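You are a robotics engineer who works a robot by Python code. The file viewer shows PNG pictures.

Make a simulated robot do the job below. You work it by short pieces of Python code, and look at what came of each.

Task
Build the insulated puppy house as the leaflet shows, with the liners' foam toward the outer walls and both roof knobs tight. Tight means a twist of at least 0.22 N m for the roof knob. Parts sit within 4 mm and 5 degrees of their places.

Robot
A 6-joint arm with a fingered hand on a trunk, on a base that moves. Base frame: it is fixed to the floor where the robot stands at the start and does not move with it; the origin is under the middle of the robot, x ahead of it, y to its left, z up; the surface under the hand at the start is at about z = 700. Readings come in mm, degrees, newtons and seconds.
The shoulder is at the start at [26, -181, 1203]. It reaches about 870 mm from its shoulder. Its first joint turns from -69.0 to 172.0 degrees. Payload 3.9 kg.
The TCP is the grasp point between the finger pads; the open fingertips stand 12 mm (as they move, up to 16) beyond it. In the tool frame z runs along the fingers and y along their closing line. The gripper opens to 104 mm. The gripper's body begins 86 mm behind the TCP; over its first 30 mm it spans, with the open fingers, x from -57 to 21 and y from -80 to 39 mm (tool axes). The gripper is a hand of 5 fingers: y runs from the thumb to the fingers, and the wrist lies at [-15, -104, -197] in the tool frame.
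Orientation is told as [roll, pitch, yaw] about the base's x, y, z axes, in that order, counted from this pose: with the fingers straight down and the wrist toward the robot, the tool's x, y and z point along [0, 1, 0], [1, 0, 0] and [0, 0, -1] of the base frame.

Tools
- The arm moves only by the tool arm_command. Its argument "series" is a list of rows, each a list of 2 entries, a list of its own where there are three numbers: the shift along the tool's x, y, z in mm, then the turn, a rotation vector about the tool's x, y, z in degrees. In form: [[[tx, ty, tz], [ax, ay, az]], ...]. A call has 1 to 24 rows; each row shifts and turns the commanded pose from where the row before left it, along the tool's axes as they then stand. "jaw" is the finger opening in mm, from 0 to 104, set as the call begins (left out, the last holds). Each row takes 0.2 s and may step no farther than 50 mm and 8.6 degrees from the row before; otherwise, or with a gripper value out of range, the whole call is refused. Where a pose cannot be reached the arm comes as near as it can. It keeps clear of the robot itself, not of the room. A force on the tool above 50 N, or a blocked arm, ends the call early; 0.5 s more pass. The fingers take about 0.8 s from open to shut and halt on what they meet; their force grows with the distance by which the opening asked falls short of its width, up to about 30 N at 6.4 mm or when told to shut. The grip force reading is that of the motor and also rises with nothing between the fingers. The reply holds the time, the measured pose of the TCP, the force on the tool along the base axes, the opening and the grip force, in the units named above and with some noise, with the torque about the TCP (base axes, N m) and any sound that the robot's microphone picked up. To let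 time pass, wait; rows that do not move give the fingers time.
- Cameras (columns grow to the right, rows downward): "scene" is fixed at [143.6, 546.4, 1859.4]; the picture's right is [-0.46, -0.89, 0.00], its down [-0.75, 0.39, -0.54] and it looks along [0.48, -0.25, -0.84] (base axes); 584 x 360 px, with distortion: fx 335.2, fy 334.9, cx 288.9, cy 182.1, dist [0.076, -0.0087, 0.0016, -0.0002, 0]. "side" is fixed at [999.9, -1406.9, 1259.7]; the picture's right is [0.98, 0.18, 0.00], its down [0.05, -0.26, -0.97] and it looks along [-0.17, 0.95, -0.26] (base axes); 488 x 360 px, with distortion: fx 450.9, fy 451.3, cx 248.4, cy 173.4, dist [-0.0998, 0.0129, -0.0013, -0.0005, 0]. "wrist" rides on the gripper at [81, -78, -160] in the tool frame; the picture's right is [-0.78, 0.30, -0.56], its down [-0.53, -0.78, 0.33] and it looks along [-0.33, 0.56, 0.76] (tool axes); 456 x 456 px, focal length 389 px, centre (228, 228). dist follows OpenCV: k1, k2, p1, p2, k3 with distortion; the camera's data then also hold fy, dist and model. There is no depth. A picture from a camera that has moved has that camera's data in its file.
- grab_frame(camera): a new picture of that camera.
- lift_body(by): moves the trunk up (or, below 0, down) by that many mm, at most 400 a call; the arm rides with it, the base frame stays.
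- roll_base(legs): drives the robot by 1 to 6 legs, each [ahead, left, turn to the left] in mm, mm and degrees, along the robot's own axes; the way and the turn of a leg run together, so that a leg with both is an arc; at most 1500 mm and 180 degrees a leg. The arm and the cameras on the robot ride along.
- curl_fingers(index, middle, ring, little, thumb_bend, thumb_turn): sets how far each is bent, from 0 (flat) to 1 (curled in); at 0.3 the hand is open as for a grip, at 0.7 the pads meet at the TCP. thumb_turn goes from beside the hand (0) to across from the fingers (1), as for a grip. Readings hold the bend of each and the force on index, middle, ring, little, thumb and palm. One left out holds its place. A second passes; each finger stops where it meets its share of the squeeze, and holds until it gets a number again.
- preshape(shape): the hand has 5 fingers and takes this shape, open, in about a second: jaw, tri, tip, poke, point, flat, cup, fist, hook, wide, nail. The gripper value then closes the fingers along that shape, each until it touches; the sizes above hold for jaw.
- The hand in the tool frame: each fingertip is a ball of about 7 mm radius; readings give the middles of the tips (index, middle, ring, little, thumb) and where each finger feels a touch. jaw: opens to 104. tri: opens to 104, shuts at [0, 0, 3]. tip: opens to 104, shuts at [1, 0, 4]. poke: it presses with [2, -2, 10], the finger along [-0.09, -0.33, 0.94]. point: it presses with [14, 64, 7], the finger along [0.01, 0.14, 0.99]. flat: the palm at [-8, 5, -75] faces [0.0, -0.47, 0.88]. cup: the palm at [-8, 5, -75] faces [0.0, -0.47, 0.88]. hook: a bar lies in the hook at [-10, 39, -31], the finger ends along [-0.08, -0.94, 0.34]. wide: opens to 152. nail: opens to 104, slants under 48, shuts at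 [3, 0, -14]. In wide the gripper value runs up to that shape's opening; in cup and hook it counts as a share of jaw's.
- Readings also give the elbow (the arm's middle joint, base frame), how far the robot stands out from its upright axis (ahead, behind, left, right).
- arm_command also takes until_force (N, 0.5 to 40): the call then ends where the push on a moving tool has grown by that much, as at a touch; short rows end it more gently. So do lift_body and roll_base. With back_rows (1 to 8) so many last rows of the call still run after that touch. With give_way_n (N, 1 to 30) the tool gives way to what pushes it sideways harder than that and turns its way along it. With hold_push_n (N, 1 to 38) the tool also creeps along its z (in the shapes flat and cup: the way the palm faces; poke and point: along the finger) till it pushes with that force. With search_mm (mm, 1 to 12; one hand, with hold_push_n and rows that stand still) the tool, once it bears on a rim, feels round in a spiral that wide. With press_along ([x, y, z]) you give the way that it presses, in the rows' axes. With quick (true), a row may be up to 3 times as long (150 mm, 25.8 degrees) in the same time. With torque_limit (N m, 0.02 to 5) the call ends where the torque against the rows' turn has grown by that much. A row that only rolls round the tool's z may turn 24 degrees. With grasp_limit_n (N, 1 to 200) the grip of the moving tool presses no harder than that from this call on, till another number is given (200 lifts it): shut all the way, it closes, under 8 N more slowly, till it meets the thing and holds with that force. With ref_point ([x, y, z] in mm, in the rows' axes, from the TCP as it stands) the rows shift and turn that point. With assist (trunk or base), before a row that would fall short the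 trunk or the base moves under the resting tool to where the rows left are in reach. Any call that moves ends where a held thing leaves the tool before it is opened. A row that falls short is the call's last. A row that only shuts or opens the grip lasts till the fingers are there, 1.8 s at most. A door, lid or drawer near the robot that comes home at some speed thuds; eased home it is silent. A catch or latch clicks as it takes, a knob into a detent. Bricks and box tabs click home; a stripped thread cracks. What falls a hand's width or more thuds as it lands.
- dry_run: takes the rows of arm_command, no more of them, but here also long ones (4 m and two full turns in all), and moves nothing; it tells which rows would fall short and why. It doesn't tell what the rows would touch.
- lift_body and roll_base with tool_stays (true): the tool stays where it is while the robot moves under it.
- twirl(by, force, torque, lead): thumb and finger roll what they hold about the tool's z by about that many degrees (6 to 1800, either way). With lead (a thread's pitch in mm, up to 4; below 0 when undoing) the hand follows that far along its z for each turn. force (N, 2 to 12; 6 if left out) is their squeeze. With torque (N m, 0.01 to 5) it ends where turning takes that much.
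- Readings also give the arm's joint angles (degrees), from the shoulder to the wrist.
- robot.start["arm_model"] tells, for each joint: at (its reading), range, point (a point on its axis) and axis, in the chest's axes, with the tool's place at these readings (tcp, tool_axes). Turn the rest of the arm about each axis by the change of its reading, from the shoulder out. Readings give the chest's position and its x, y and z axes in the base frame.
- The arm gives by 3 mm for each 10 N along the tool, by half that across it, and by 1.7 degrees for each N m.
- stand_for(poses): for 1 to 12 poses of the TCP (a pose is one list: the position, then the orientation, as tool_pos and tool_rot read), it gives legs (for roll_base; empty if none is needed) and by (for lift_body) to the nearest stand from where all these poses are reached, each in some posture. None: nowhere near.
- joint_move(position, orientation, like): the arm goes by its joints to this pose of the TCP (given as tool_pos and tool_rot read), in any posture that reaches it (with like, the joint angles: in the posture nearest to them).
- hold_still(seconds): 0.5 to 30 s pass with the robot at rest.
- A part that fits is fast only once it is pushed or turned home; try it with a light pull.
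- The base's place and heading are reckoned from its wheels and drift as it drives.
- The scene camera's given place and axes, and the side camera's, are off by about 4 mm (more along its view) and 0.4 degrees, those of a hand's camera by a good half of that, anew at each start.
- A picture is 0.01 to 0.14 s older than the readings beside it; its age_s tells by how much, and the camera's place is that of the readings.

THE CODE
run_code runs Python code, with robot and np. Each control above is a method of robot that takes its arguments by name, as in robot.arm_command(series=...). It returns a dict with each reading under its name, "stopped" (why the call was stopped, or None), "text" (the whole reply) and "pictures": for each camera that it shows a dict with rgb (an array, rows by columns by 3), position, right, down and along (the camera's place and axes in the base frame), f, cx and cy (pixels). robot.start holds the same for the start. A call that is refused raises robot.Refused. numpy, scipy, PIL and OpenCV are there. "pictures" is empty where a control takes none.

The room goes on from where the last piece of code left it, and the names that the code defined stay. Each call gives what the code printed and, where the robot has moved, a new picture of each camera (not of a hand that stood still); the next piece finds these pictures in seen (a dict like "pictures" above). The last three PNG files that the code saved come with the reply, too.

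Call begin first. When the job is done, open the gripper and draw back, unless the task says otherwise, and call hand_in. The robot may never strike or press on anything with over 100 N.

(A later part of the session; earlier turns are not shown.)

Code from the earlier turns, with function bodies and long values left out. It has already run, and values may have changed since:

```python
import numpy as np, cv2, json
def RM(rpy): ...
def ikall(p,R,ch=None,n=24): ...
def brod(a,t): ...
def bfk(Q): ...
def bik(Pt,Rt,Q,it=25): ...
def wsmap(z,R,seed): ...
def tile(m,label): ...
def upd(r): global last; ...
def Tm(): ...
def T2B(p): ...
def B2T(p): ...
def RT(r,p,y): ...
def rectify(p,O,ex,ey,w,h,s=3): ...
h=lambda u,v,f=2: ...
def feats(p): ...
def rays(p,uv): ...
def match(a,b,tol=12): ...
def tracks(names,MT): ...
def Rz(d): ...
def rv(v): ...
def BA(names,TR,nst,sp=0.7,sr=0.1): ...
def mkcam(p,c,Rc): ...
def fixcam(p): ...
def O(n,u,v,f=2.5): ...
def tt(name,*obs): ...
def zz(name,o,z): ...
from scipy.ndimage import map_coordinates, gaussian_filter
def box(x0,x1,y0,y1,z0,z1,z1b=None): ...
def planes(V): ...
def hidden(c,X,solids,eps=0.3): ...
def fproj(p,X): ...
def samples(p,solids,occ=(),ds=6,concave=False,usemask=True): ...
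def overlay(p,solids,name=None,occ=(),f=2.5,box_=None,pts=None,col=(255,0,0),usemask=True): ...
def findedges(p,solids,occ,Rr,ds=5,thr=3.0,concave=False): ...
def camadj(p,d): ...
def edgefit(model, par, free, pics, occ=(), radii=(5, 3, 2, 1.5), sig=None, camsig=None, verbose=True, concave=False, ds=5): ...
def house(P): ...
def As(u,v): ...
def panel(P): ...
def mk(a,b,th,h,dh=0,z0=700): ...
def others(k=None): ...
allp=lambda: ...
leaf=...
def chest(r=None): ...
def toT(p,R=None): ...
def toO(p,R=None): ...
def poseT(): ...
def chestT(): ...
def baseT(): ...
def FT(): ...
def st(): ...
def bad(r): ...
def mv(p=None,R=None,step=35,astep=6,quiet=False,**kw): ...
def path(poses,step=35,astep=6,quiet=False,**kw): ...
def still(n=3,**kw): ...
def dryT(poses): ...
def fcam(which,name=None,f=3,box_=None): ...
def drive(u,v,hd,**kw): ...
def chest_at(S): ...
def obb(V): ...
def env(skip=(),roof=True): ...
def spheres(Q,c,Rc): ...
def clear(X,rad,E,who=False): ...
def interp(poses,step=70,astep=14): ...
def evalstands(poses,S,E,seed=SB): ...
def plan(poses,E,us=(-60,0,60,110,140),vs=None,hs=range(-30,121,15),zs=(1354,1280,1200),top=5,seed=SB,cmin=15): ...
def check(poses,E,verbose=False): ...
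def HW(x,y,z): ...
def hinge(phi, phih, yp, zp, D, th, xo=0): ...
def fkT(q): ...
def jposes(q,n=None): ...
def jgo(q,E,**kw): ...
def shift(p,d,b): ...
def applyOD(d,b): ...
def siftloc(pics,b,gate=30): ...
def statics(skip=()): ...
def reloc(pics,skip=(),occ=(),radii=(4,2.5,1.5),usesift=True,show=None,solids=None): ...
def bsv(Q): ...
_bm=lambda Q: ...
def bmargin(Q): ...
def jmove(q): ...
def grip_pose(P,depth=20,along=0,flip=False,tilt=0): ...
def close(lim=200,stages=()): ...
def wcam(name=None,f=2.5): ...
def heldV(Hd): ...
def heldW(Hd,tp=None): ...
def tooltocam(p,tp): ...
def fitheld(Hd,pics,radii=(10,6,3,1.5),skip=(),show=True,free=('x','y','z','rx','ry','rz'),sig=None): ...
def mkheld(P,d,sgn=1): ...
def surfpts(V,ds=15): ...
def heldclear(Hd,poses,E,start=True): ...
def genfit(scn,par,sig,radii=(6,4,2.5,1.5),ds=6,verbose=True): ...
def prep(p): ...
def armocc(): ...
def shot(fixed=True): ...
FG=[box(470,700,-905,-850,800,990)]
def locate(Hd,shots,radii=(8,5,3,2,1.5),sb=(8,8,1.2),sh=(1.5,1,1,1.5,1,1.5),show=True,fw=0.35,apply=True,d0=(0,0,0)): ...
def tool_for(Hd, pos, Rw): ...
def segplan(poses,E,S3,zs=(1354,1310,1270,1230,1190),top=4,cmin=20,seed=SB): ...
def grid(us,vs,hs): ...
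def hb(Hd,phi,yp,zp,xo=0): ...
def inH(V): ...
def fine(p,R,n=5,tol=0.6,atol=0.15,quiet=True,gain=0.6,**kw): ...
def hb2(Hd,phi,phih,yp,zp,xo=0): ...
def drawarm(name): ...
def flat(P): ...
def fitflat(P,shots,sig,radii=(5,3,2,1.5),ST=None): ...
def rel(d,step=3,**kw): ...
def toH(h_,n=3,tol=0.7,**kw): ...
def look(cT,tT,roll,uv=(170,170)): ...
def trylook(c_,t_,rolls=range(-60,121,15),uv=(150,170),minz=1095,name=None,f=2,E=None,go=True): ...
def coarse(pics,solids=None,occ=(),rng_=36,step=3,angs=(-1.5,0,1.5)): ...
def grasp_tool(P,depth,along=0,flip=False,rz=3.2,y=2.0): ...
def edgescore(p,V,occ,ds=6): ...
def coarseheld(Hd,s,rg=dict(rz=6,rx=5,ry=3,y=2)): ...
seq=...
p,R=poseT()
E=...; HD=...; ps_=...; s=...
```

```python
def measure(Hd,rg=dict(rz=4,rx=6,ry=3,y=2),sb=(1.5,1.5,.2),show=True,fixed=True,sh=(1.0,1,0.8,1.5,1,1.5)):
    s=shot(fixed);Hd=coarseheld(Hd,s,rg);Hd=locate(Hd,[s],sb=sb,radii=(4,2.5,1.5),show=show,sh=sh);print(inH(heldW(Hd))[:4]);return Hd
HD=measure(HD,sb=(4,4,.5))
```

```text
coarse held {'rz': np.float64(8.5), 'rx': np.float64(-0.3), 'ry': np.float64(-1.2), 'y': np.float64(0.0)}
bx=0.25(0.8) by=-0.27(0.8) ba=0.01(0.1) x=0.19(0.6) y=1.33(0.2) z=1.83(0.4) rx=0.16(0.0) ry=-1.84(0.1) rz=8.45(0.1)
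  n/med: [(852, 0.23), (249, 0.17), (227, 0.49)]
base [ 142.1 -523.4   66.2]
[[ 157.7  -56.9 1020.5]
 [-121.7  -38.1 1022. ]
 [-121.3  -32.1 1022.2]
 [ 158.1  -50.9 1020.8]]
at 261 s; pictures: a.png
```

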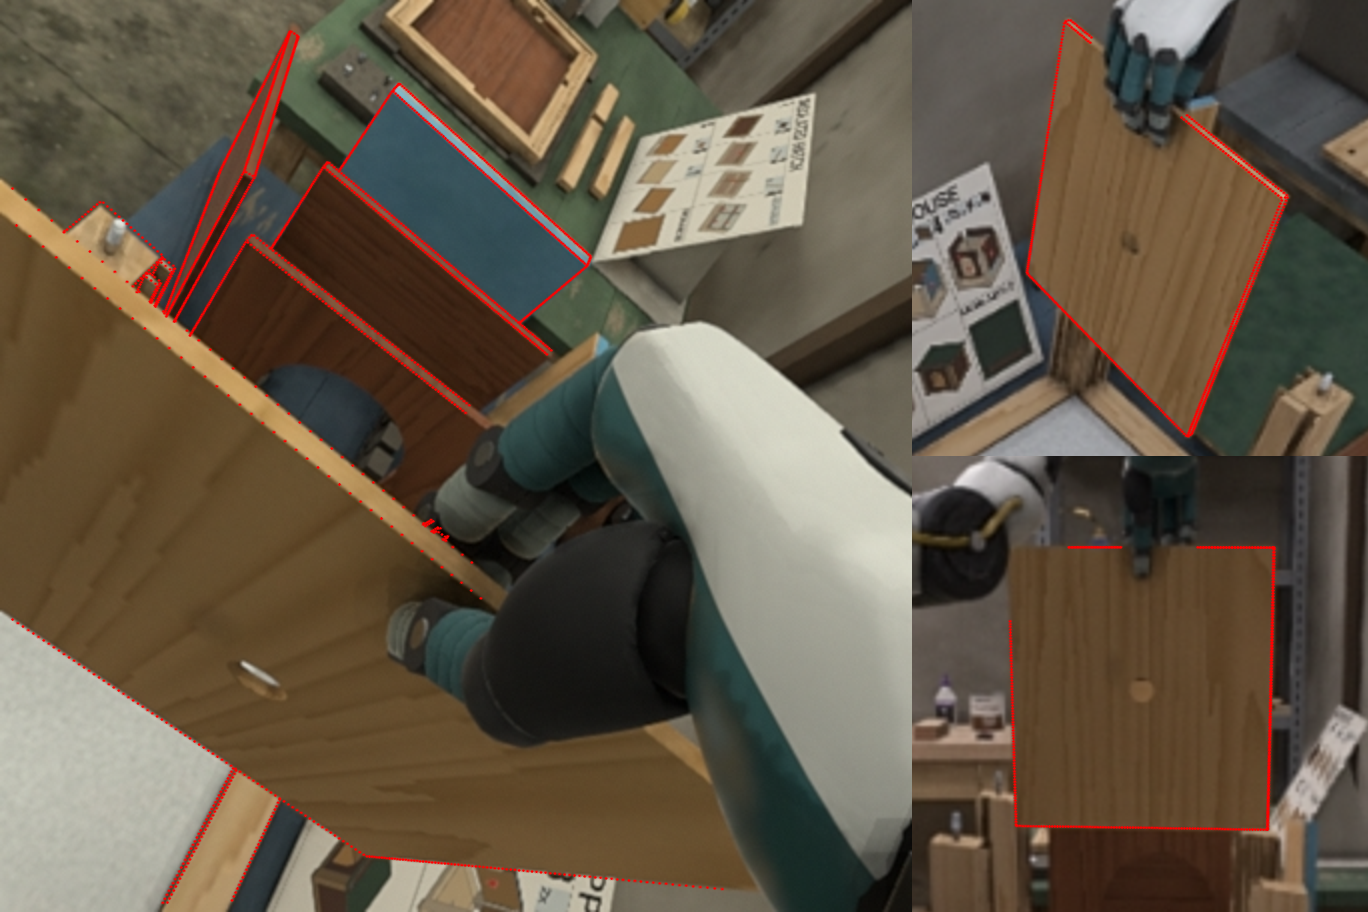

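```python
ps_=[tool_for(HD,HW(0,-35,1230),RM([0,-3,90]))];heldclear(HD,ps_,E)
if check(ps_,E) and path(ps_,step=20):
    upd(robot.lift_body(by=-85,until_force=6));st()
    ps_=[hb(HD,12,85,772)];heldclear(HD,ps_,E)
    if check(ps_,E): path(ps_,step=15,until_force=5);still(3)
    HD=measure(HD,rg=dict(rz=3,rx=12,ry=3,y=2))
```

```text
held clear [('post1-1', 93), ('post-1-1', 102), ('leaf2', 153), ('post-11', 159)]
check: margin 10 err 0.0 clear 175 ('post-1-1', 3) qend [  69.   19.    0.   62.   37. -100.  -30.]
T pos [ 699.5  -60.3 1231.7] rot [ 1.4 -3.2 98.2] F [-0.6 -0.5 -1.1] M [-0.06, -0.02, 0.03] open 0.0 grip 29.8 ff [18.2, 4.0, 2.5, 1.9, 26.7, 0.0] q [  68   19    0   63   37 -100  -30] stop None
   | touch: [[6.9, 2.7, 4.6], [-8.9, 0.4, 3.6], [-27.0, -3.0, -1.3], [-41.2, -5.7, -14.0], [-0.3, -4.4, 3.8]]
T pos [ 697.9  -60.6 1146.7] rot [ 1.4 -3.2 98.2] F [ 0.1  0.8 -2.3] M [-0.01, -0.01, -0.01] open 0.0 grip 30.2 ff [17.2, 4.3, 2.8, 1.5, 26.0, 0.1] q [  68   19    0   66   38 -101  -29] stop None
   | touch: [[7.3, 2.4, 3.6], [-9.0, 0.1, 3.0], [-25.8, -2.8, 0.3], [-41.4, -5.0, -14.3], [-0.9, -3.7, 3.0]]
held clear [('rails', 27), ('post11', 51), ('post-11', 52), ('table', 71)]
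check: margin 14 err 0.0 clear 61 ('post-1-1', 5) qend [ 63.  16.   0.  54.  40. -78. -39.]
T pos [ 697.8    4.  1045.1] rot [  0.  -12.   98.7] F [ 0.4 -0.  -2.4] M [-0.08, -0.03, 0.01] open 0.0 grip 30.3 ff [17.6, 4.3, 2.5, 1.5, 26.4, 0.1] q [ 63  16   0  53  40 -78 -39] stop None
   | touch: [[6.3, 4.3, 4.6], [-8.6, 0.7, 2.9], [-27.1, -2.1, -0.3], [-40.9, -4.4, -14.9], [-0.5, -4.2, 2.9]]
T pos [ 697.8    3.8 1044.8] rot [  0.  -12.   98.7] F [-0.3  0.5 -3.3] M [-0.08, -0.0, 0.01] open 0.0 grip 30.3 ff [17.0, 4.7, 2.5, 1.5, 25.9, 0.0] q [ 63  16   0  53  40 -78 -39] stop None
   | mean force: [0.03, 0.0, -2.44]
   | touch: [[7.6, 2.6, 3.7], [-10.3, -0.1, 2.6], [-26.5, -2.7, -0.3], [-39.6, -5.3, -14.0], [-0.7, -3.9, 2.6]]
coarse held {'rz': np.float64(11.4), 'rx': np.float64(4.2), 'ry': np.float64(-1.8), 'y': np.float64(2.3)}
bx=0.14(0.6) by=-1.59(0.7) ba=0.04(0.1) x=-0.82(0.6) y=2.12(0.3) z=1.66(0.5) rx=4.09(0.1) ry=-1.53(0.1) rz=11.12(0.1)
  n/med: [(727, 0.31), (216, 0.25), (237, 0.43)]
base [ 142.2 -525.    66.3]
[[ 140.4   57.4  766.8]
 [-139.3   70.5  768.8]
 [-139.    76.5  769.6]
 [ 140.7   63.3  767.6]]
at 274 s; pictures: scene, wrist, side, a.png
```

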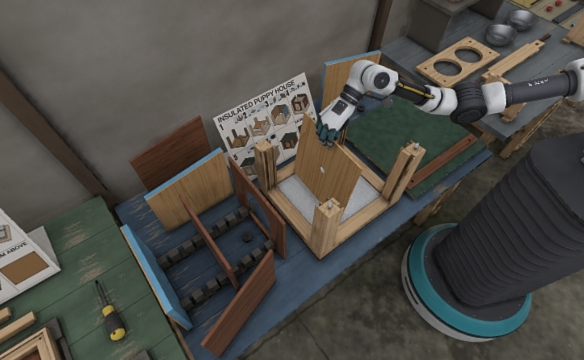

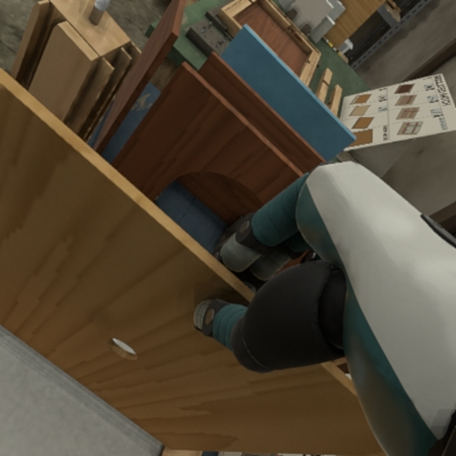

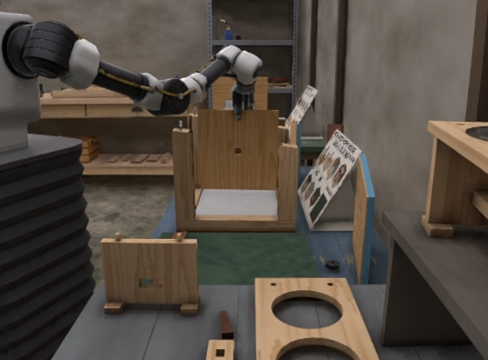

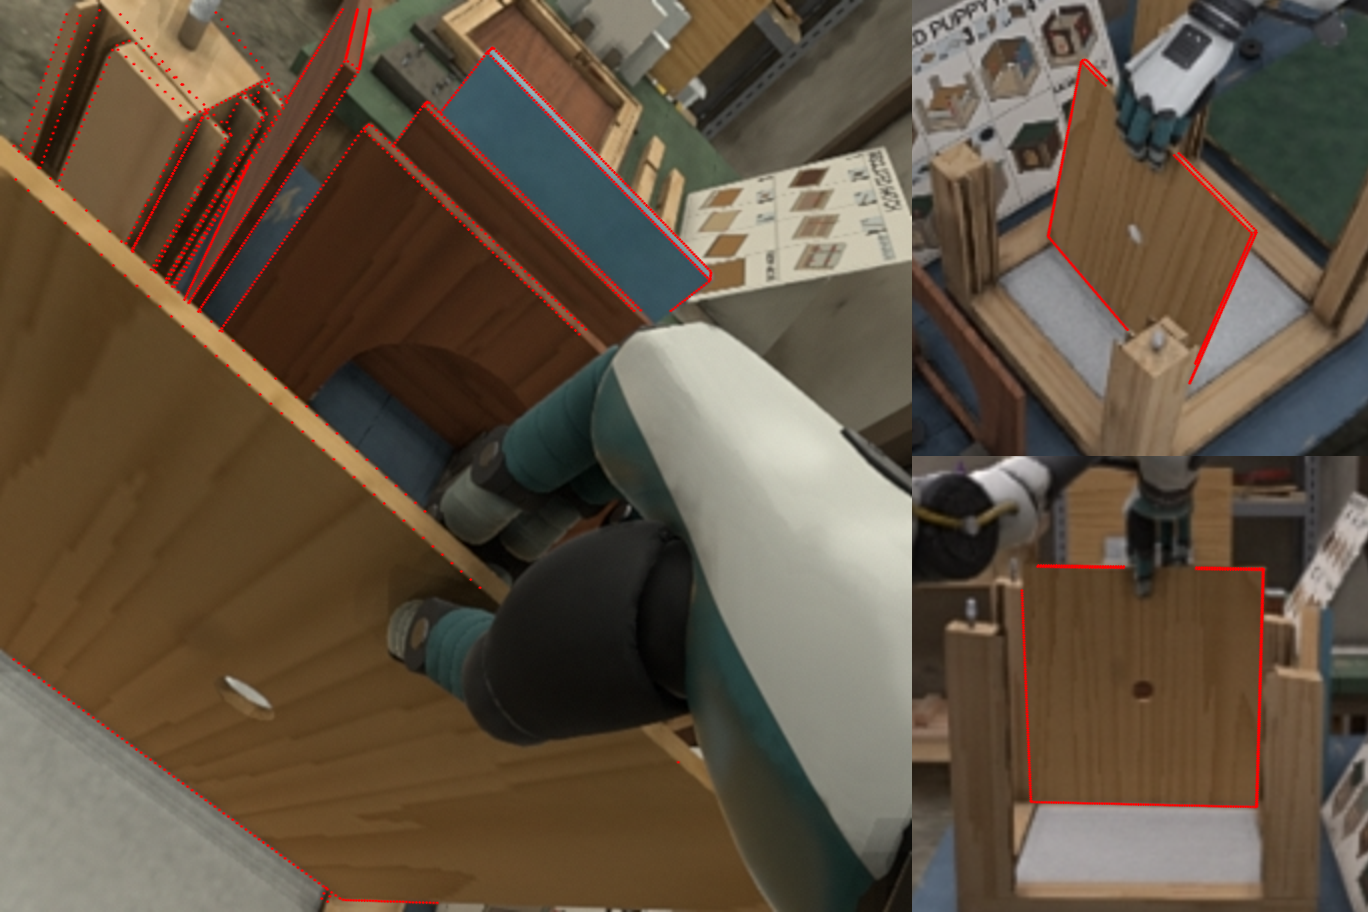

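```python
H_=dict(HD,rx=8)
ps_=[hb(H_,18,125,762)];heldclear(H_,ps_,E)
if check(ps_,E): path(ps_,step=8,astep=2,until_force=5);still(3)
HD=measure(H_,rg=dict(rz=3,rx=6,ry=3,y=2))
```

```text
held clear [('post11', 11), ('post-11', 12), ('rails', 16), ('table', 60)]
check: margin 37 err 0.0 clear 53 ('post-1-1', 5) qend [ 54.  19.   0.  60.  55. -67. -47.]
T pos [ 696.4   15.2 1027.3] rot [ -2.9 -25.8 102.4] F [-0.6  0.6 -2.8] M [-0.07, -0.03, -0.03] open 0.0 grip 30.0 ff [17.6, 4.4, 2.3, 2.1, 27.2, 0.0] q [ 55  19   0  59  55 -66 -47] stop None
   | touch: [[7.3, 3.6, 3.4], [-10.2, -0.4, 2.9], [-26.4, -2.7, -1.0], [-40.3, -4.6, -15.0], [-1.2, -4.5, 3.6]]
T pos [ 696.3   14.8 1027.2] rot [ -2.8 -25.7 102.4] F [-0.2 -1.2 -3.4] M [-0.1, 0.03, 0.03] open 0.0 grip 30.5 ff [17.9, 4.2, 2.2, 2.1, 27.3, 0.0] q [ 55  19   0  59  55 -66 -47] stop None
   | mean force: [-0.13, 0.32, -2.95]
   | touch: [[7.1, 3.9, 3.9], [-11.1, 0.1, 3.0], [-25.4, -3.0, -1.1], [-40.0, -3.7, -14.1], [-0.9, -4.5, 4.9]]
coarse held {'rz': np.float64(13.1), 'rx': np.float64(9.5), 'ry': np.float64(-2.0), 'y': np.float64(3.1)}
bx=1.46(0.7) by=-0.51(0.8) ba=0.08(0.1) x=-1.52(0.6) y=2.92(0.4) z=2.03(0.5) rx=9.18(0.1) ry=-1.37(0.2) rz=12.90(0.1)
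  n/med: [(539, 0.37), (195, 0.32), (232, 0.55)]
base [ 143.7 -525.5   66.3]
[[ 138.7  115.9  757.4]
 [-141.2  123.3  761.7]
 [-141.   129.   763.5]
 [ 138.9  121.6  759.2]]
at 277 s; pictures: scene, wrist, side, a.png
```

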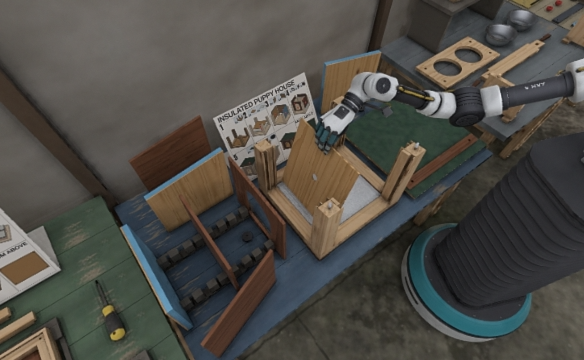

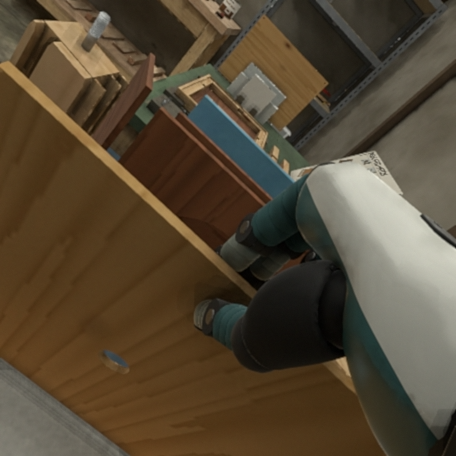

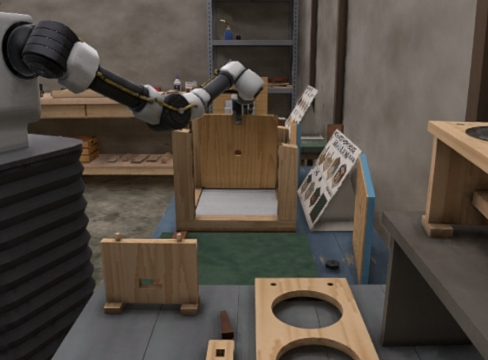

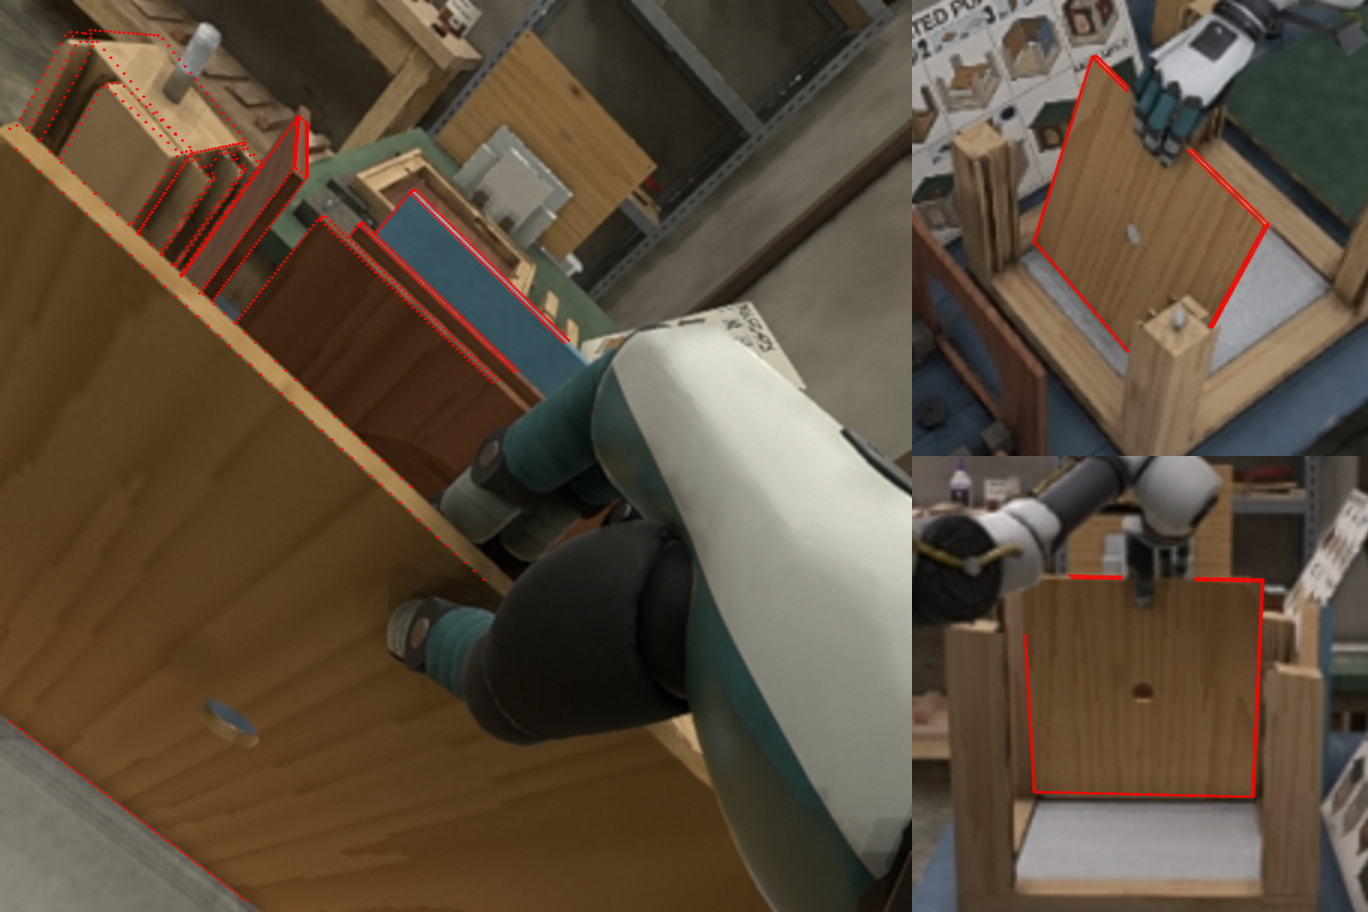

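```python
fine(*hb(HD,18,128,752),n=3,tol=0.8,atol=.3)
HD=measure(HD,rg=dict(rz=2,rx=2,ry=2,y=1),show=False)
mv(*hb(HD,18,128,736),step=3,until_force=2.5)
HD=measure(HD,rg=dict(rz=2,rx=2,ry=2,y=1))
```

```text
coarse held {'rz': np.float64(12.9), 'rx': np.float64(9.7), 'ry': np.float64(-1.4), 'y': np.float64(1.9)}
bx=1.36(0.7) by=-0.52(0.8) ba=0.11(0.1) x=-1.09(0.6) y=1.70(0.4) z=2.03(0.5) rx=9.29(0.1) ry=-1.41(0.2) rz=13.11(0.1)
  n/med: [(531, 0.39), (196, 0.3), (179, 0.28)]
base [ 145.1 -526.1   66.4]
[[ 138.5  127.3  751.9]
 [-141.5  127.7  753.2]
 [-141.5  133.4  755. ]
 [ 138.5  133.   753.8]]
T pos [ 696.9   20.2 1009.6] rot [ -4.1 -27.1 104.5] F [ 1.2 -0.2  0. ] M [-0.09, 0.06, -0.04] open 0.0 grip 30.1 ff [19.0, 3.1, 2.5, 1.7, 26.9, 0.0] q [ 54  19   0  57  58 -64 -52] stop stopped in row 6: the force on the tool changed by as much as was asked; the commanded pose now lies on the row's line, as far along as the tool got
   | touch: [[7.2, 3.8, 4.2], [-9.9, 0.9, 3.4], [-27.2, -2.8, 0.2], [-41.3, -4.4, -14.3], [-0.9, -3.1, 2.3]]
   | stopped in row 6: the force on the tool changed by as much as was asked; the commanded pose now lies on the row's line, as far along as the tool got
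coarse held {'rz': np.float64(14.1), 'rx': np.float64(11.3), 'ry': np.float64(-1.9), 'y': np.float64(0.7)}
bx=0.65(0.7) by=-0.51(0.8) ba=-0.01(0.1) x=-0.44(0.7) y=0.55(0.4) z=1.84(0.6) rx=10.26(0.1) ry=-0.12(0.3) rz=12.98(0.2)
  n/med: [(516, 0.37), (190, 0.48), (164, 0.58)]
base [ 145.8 -526.6   66.4]
[[ 134.9  124.7  738.9]
 [-145.   122.7  744.5]
 [-145.   128.5  746.3]
 [ 134.9  130.4  740.7]]
at 281 s; pictures: scene, wrist, side, a.png
```

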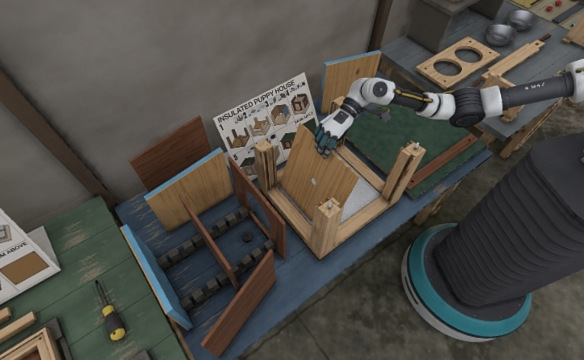

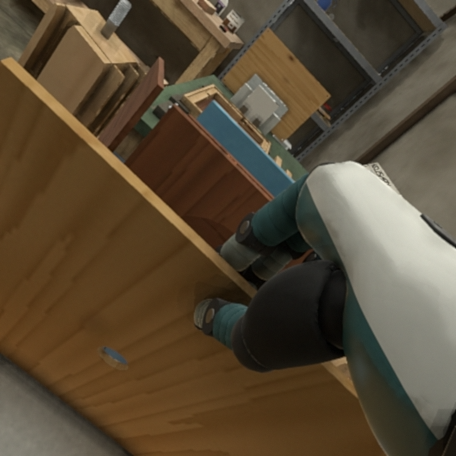

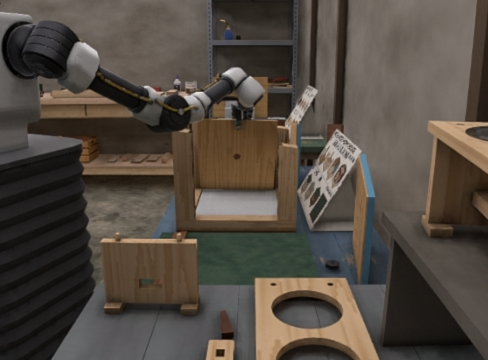

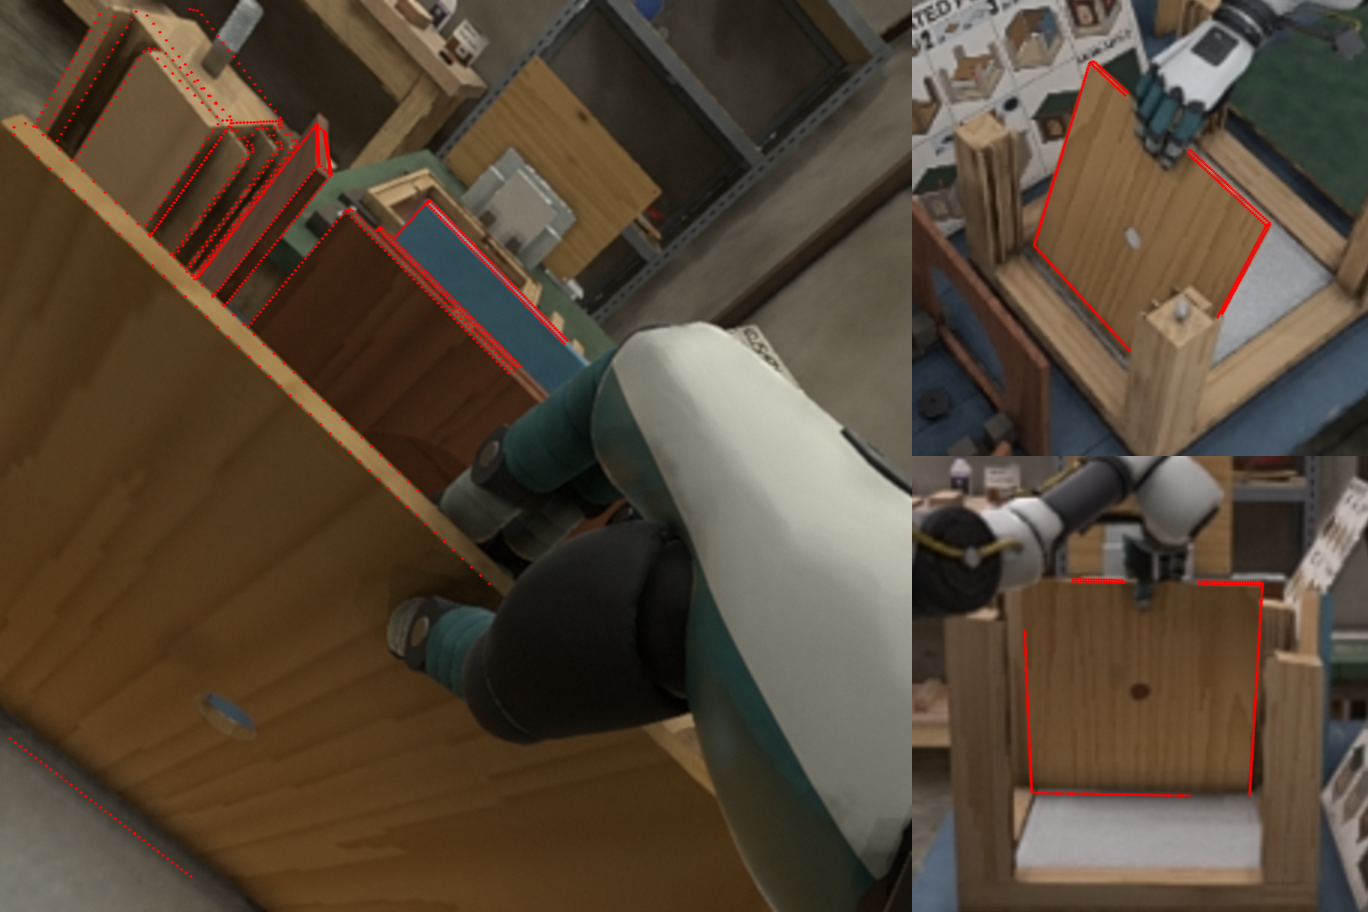

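```python
rel([0,0,7]);rel([3,0,0])
HD.update(rx=9.3,ry=-1.4,x=-1.1,y=1.7,rz=13.1)
HD=measure(HD,rg=dict(rz=1,rx=1,ry=2,y=1),show=False)
```

```text
H [   0.6   41.6 1017.2] rot [ -4.1 -27.  104.5] F [-0.2  0.2 -2.7] M [-0.12, 0.02, -0.03] op 0.0 ff [18.8, 2.6, 2.5, 2.3, 27.1, 0.0] 
H [   3.3   42.5 1016.1] rot [ -4.  -27.  104.5] F [ 0.  -0.3 -2.8] M [-0.14, -0.02, 0.01] op 0.0 ff [18.8, 3.0, 2.4, 2.4, 27.2, 0.1] 
coarse held {'rz': np.float64(14.1), 'rx': np.float64(10.3), 'ry': np.float64(-1.4), 'y': np.float64(0.7)}
bx=-1.09(0.7) by=-0.15(0.8) ba=-0.03(0.1) x=-0.83(0.6) y=1.24(0.4) z=1.69(0.5) rx=10.23(0.1) ry=-0.99(0.2) rz=13.28(0.2)
  n/med: [(531, 0.4), (197, 0.33), (181, 0.38)]
base [ 144.7 -526.7   66.4]
[[ 140.7  122.6  747.4]
 [-139.2  123.5  749.9]
 [-139.2  129.3  751.7]
 [ 140.8  128.4  749.1]]
at 283 s; pictures: scene, wrist, side
```

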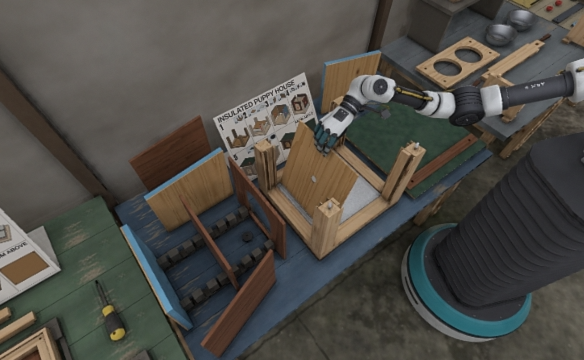

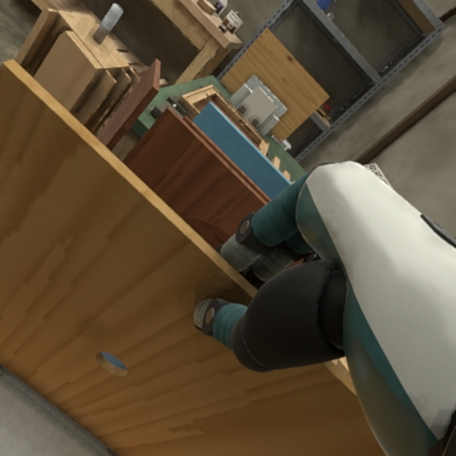

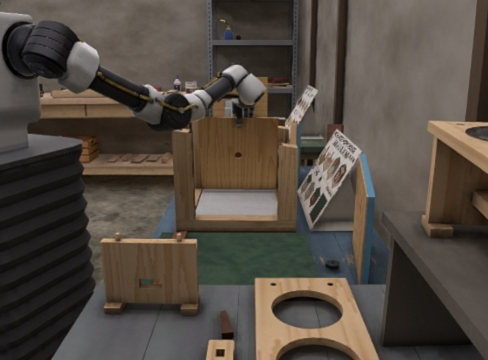

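```python
for i in range(7):
    F=rel([0,0,-2])
    if F[2]>1.5: break
fcam('side','b.png',8,(175,160,305,240));fcam('scene','c.png',8,(255,140,385,250));None
```

```text
H [   2.7   41.3 1014.8] rot [ -4.  -27.  104.5] F [ 0.2 -0.1 -2.7] M [-0.11, 0.01, -0.01] op 0.0 ff [18.9, 2.9, 2.2, 2.3, 27.5, 0.0] 
H [   3.3   40.6 1013.3] rot [ -4.1 -27.  104.5] F [-0.1 -0.1 -2.6] M [-0.08, -0.01, 0.01] op 0.0 ff [19.2, 3.1, 2.9, 2.6, 28.7, 0.0] 
H [   3.1   41.6 1011. ] rot [ -4.3 -27.  104.5] F [-0.1 -0.7 -2. ] M [-0.11, -0.05, -0.03] op 0.0 ff [19.7, 3.0, 2.5, 2.8, 28.9, 0.0] 
H [   3.4   40.3 1010.5] rot [ -4.3 -27.  104.6] F [-1.4 -0.5  0. ] M [-0.1, -0.07, -0.02] op 0.0 ff [19.9, 3.0, 2.5, 2.8, 29.0, 0.0] 
H [   3.5   40.  1010.3] rot [ -4.2 -27.1 104.6] F [-2.8 -1.3  2.7] M [-0.06, -0.1, -0.04] op 0.0 ff [20.0, 3.2, 2.7, 3.0, 29.5, 0.0]
at 288 s; pictures: scene, wrist, side, b.png, c.png
```

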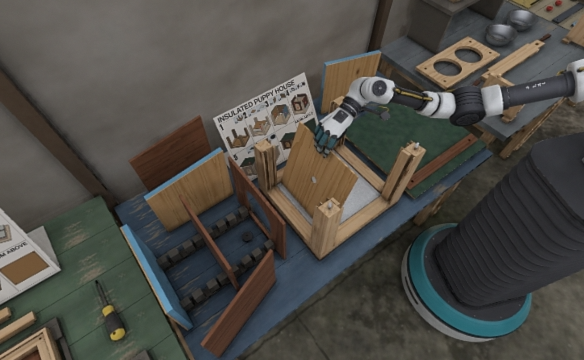

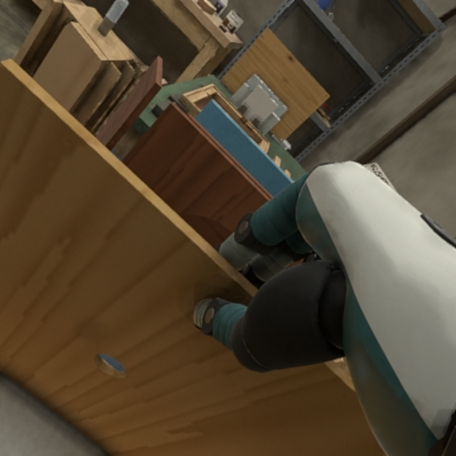

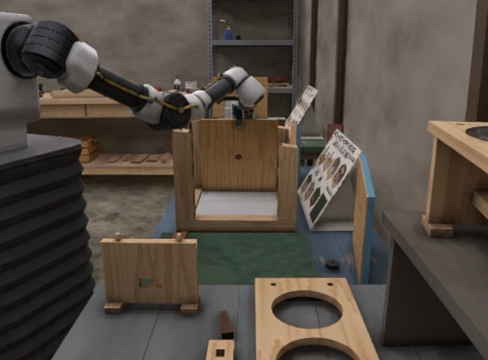

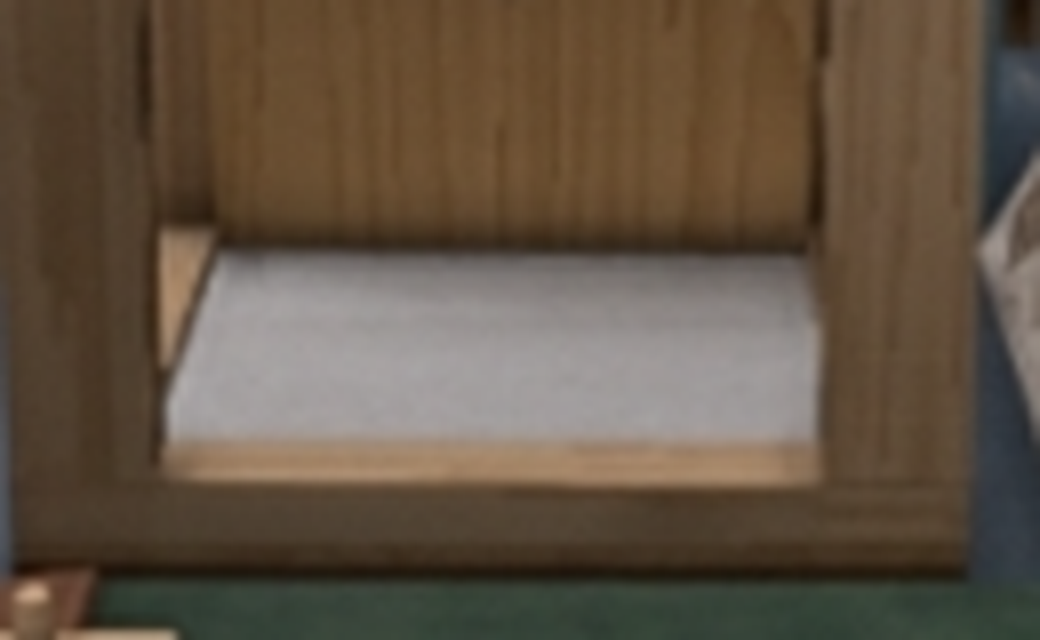

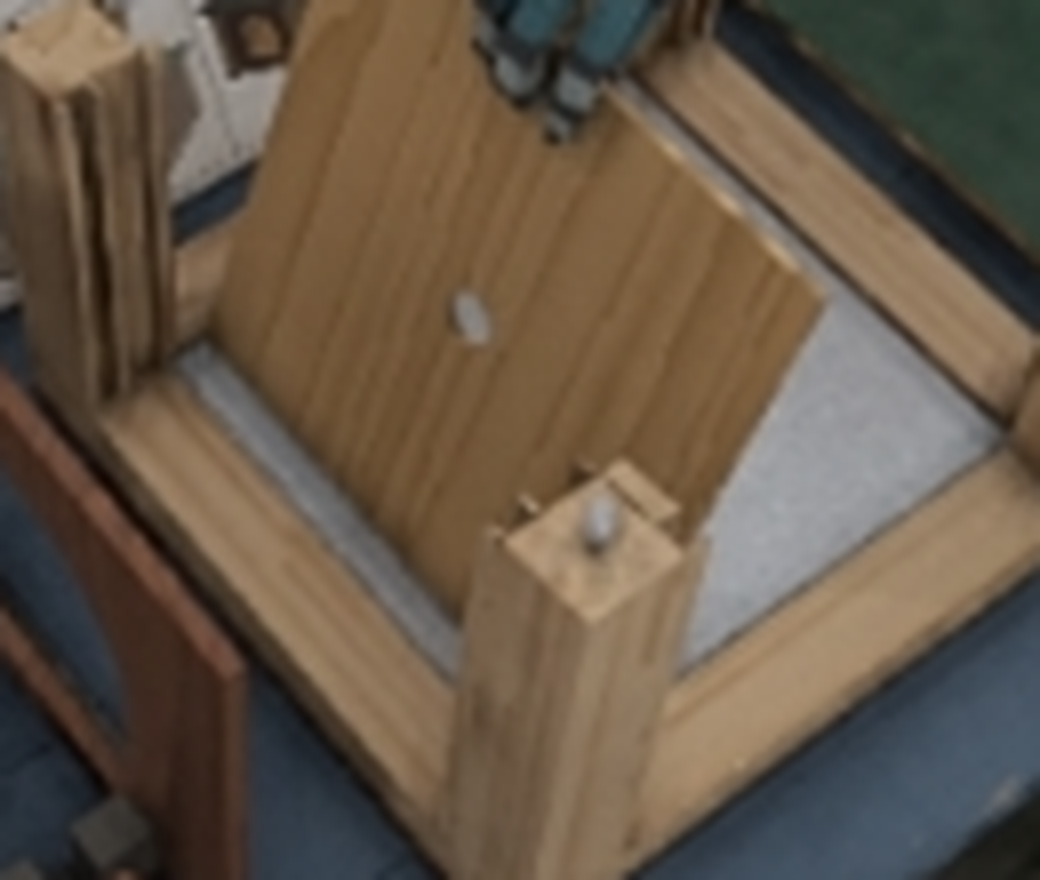

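```python
H_=dict(HD,ry=-1.3)
for phi,yp,rx in ((24,128,10),(31,131,9),(38,134,8)):
    H_.update(rx=rx);ps_=[hb(H_,phi,yp,742.5)]
    if not (check(ps_,E) and path(ps_,step=8,astep=2,until_force=6)): break
upd(robot.lift_body(by=-60,tool_stays=True,until_force=6));st()
s=shot();FP=fitflat(dict(L=280,W=300,th=6,x=0,y=130,z=741,rx=-52,ry=0,rz=0),[s],dict(x=3,y=5,z=2,rx=2,ry=.5,rz=1))
```

```text
check: margin 43 err 0.0 clear 54 ('post-1-1', 13) qend [ 45.  24.   0.  66.  68. -59. -54.]
T pos [ 698.1   -8.9 1001.3] rot [ -6.7 -33.3 106.2] F [ 0.8 -2.8  7.2] M [-0.12, -0.06, -0.05] open 0.0 grip 30.1 ff [21.1, 3.5, 2.4, 2.8, 30.7, 0.1] q [ 45  24   0  66  68 -59 -55] stop None
   | touch: [[7.7, 4.7, 3.8], [-10.1, -0.4, 3.4], [-27.2, -3.5, -0.5], [-40.9, -3.6, -14.2], [-0.4, -3.7, 3.6]]
check: margin 47 err 0.0 clear 50 ('post-1-1', 13) qend [ 36.  28.   0.  73.  79. -53. -59.]
T pos [698.9 -32.9 985. ] rot [ -8.3 -38.5 106.7] F [ 0.9 -1.6  1.2] M [-0.09, -0.05, -0.02] open 0.0 grip 30.1 ff [19.6, 3.6, 2.7, 3.3, 30.2, 0.0] q [ 37  28   0  73  78 -53 -58] stop stopped in row 5: the force on the tool changed by as much as was asked; the commanded pose now lies on the row's line, as far along as the tool got
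   | touch: [[8.2, 4.0, 3.4], [-9.3, 0.6, 2.2], [-27.0, -2.9, -0.9], [-41.6, -4.0, -14.4], [-1.3, -4.0, 2.9]]
   | stopped in row 5: the force on the tool changed by as much as was asked; the commanded pose now lies on the row's line, as far along as the tool got
T pos [699.3 -32.7 984.5] rot [ -8.1 -38.5 106.7] F [ 0.1  0.6 -2.4] M [-0.05, 0.01, 0.01] open 0.0 grip 30.1 ff [20.4, 2.9, 3.3, 2.8, 30.5, 0.1] q [ 39  31   0  82  74 -56 -47] stop None
   | touch: [[7.0, 4.1, 4.4], [-10.1, 0.3, 1.8], [-26.5, -3.2, -1.2], [-41.1, -4.0, -14.1], [-1.2, -3.8, 2.2]]
x=3.23(0.8) y=135.97(0.4) z=741.98(0.4) rx=-53.91(0.4) ry=0.17(0.2) rz=1.18(0.2)
  n/med: [(40, 0.42), (285, 0.32), (104, 1.13)]
[[-132.4  -43.6  984.8]
 [ 147.5  -37.8  984. ]
 [ 143.2  138.8  741.6]
 [-136.7  133.1  742.4]
 [-132.5  -38.7  988.4]
 [ 147.4  -33.   987.5]
 [ 143.1  143.7  745.1]
 [-136.8  137.9  745.9]]
at 296 s; pictures: scene, wrist, side, a.png
```

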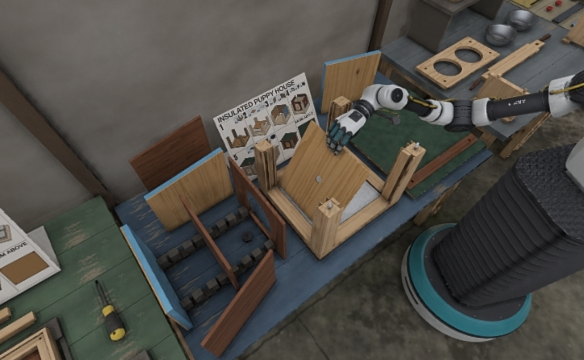

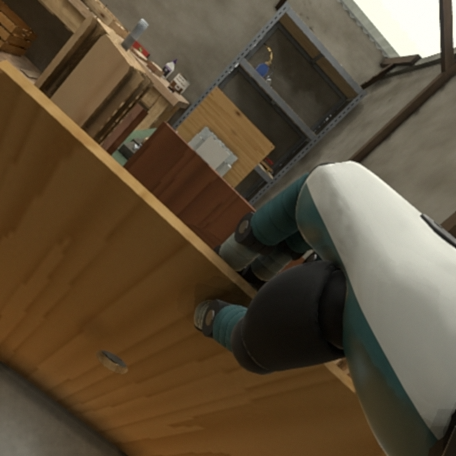

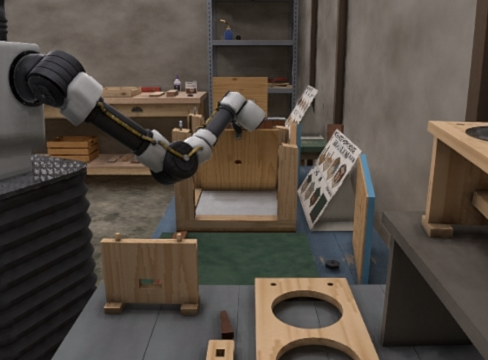

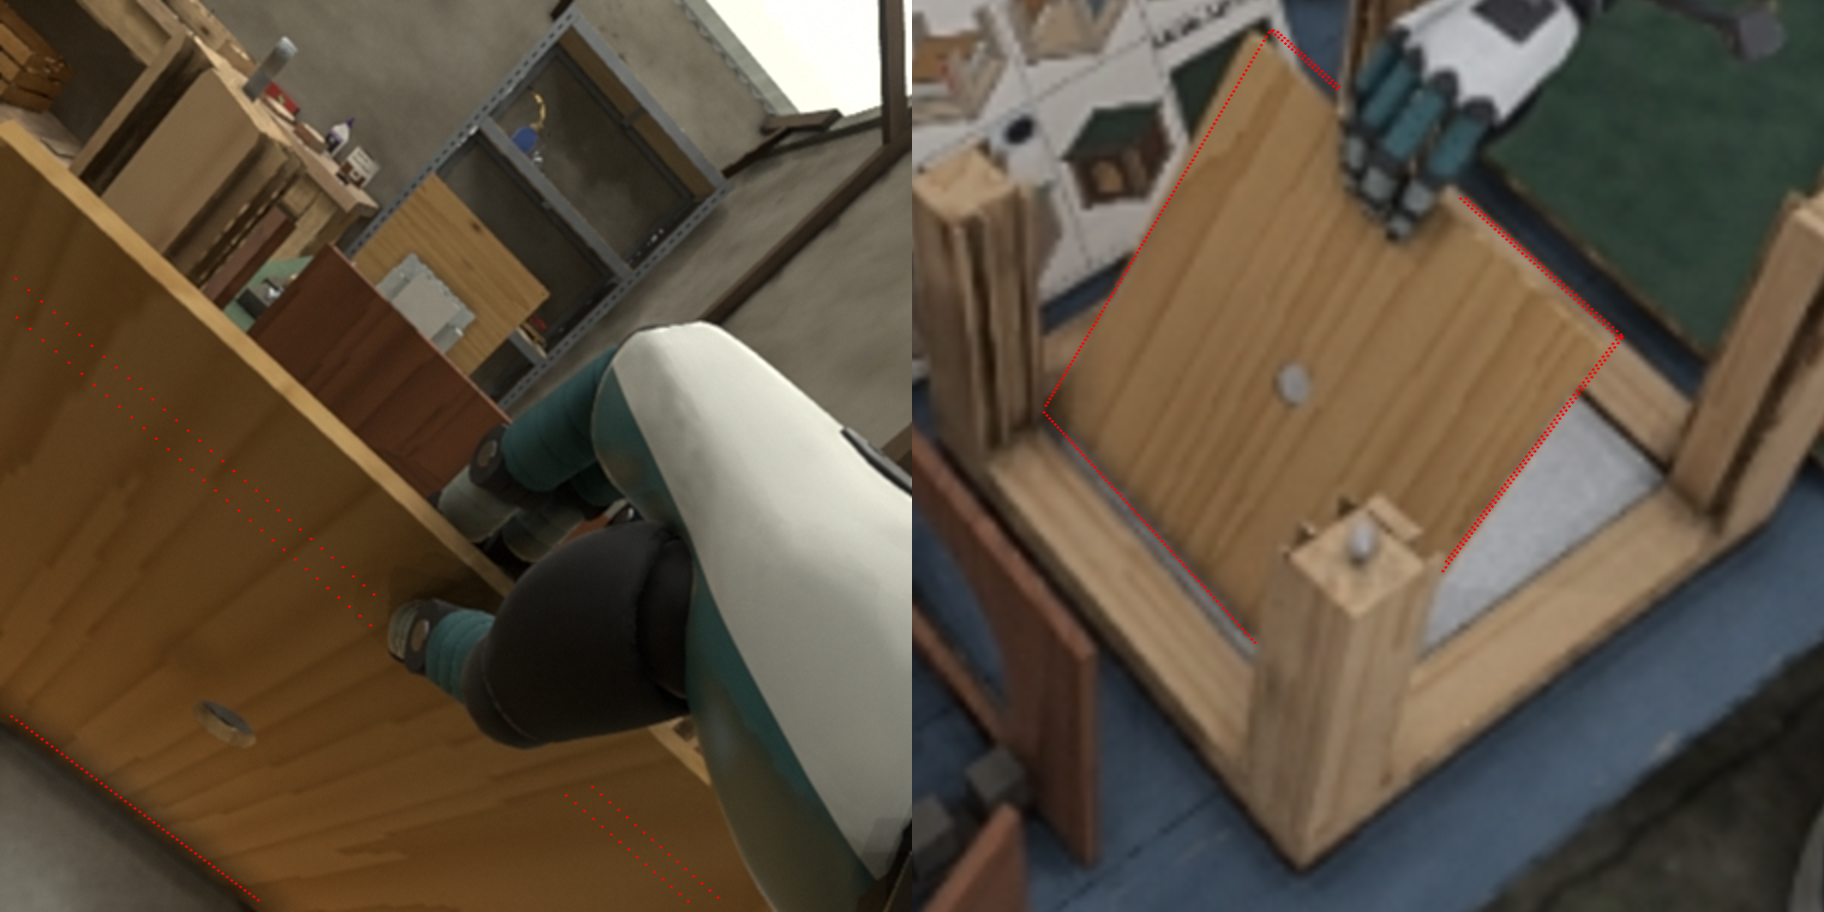

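```python
HD=measure(dict(HD,rx=9,ry=-1.3),rg=dict(rz=2,rx=1,ry=1,y=1),show=False)
def arc(Hd,phis,yp,zp,rxs,xo=0,uf=6,**kw):
    for phi,rx in zip(phis,rxs):
        ps_=[hb(dict(Hd,rx=rx),phi,yp,zp,xo)]
        if not check(ps_,E): return False
        ok=path(ps_,step=8,astep=2,until_force=uf,quiet=True,**kw);rel([0,0,0])
        if not ok: return False
    return True
arc(dict(HD,ry=-1.2),(37,44,51),129,743.5,(8,6,3))
```

```text
coarse held {'rz': np.float64(12.3), 'rx': np.float64(8.5), 'ry': np.float64(-0.8), 'y': np.float64(2.2)}
bx=0.94(0.7) by=0.85(0.9) ba=0.01(0.1) x=-0.19(0.7) y=2.29(0.4) z=1.82(0.6) rx=8.51(0.1) ry=-0.94(0.3) rz=12.31(0.2)
  n/med: [(374, 0.42), (200, 0.5), (97, 0.6)]
base [ 145.7 -525.9   66.4]
[[ 140.8  136.7  744.4]
 [-139.1  132.8  744.1]
 [-139.2  138.   747.2]
 [ 140.8  141.8  747.5]]
check: margin 51 err 0.0 clear 52 ('post-1-1', 13) qend [ 29.  37.   0.  88.  85. -47. -51.]
H [ -0.2 -38.6 967.7] rot [ -9.9 -43.9 107.4] F [ 0.1 -0.1 -1.4] M [-0.06, -0.01, -0.02] op 0.0 ff [18.7, 2.3, 4.0, 2.1, 28.0, 0.1] 
check: margin 41 err 0.0 clear 52 ('post-1-1', 13) qend [ 22.  41.   0.  89. 101. -39. -64.]
H [  0.7 -63.7 945.9] rot [-12.4 -48.6 108.7] F [ 0.3 -0.2 -1.1] M [0.0, 0.0, 0.0] op 0.0 ff [18.6, 2.3, 4.2, 1.5, 27.5, 0.1] 
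check: margin 39 err 0.0 clear 60 ('post1-1', 10) qend [ 16.  44.   0.  87. 119. -36. -81.]
H [ -0.6 -88.6 919.3] rot [-14.9 -52.3 110.5] F [-0.2  0.1 -1.6] M [-0.0, 0.07, -0.01] op 0.0 ff [19.5, 2.5, 3.6, 0.9, 27.4, 0.1]
at 305 s; pictures: scene, wrist, side
```

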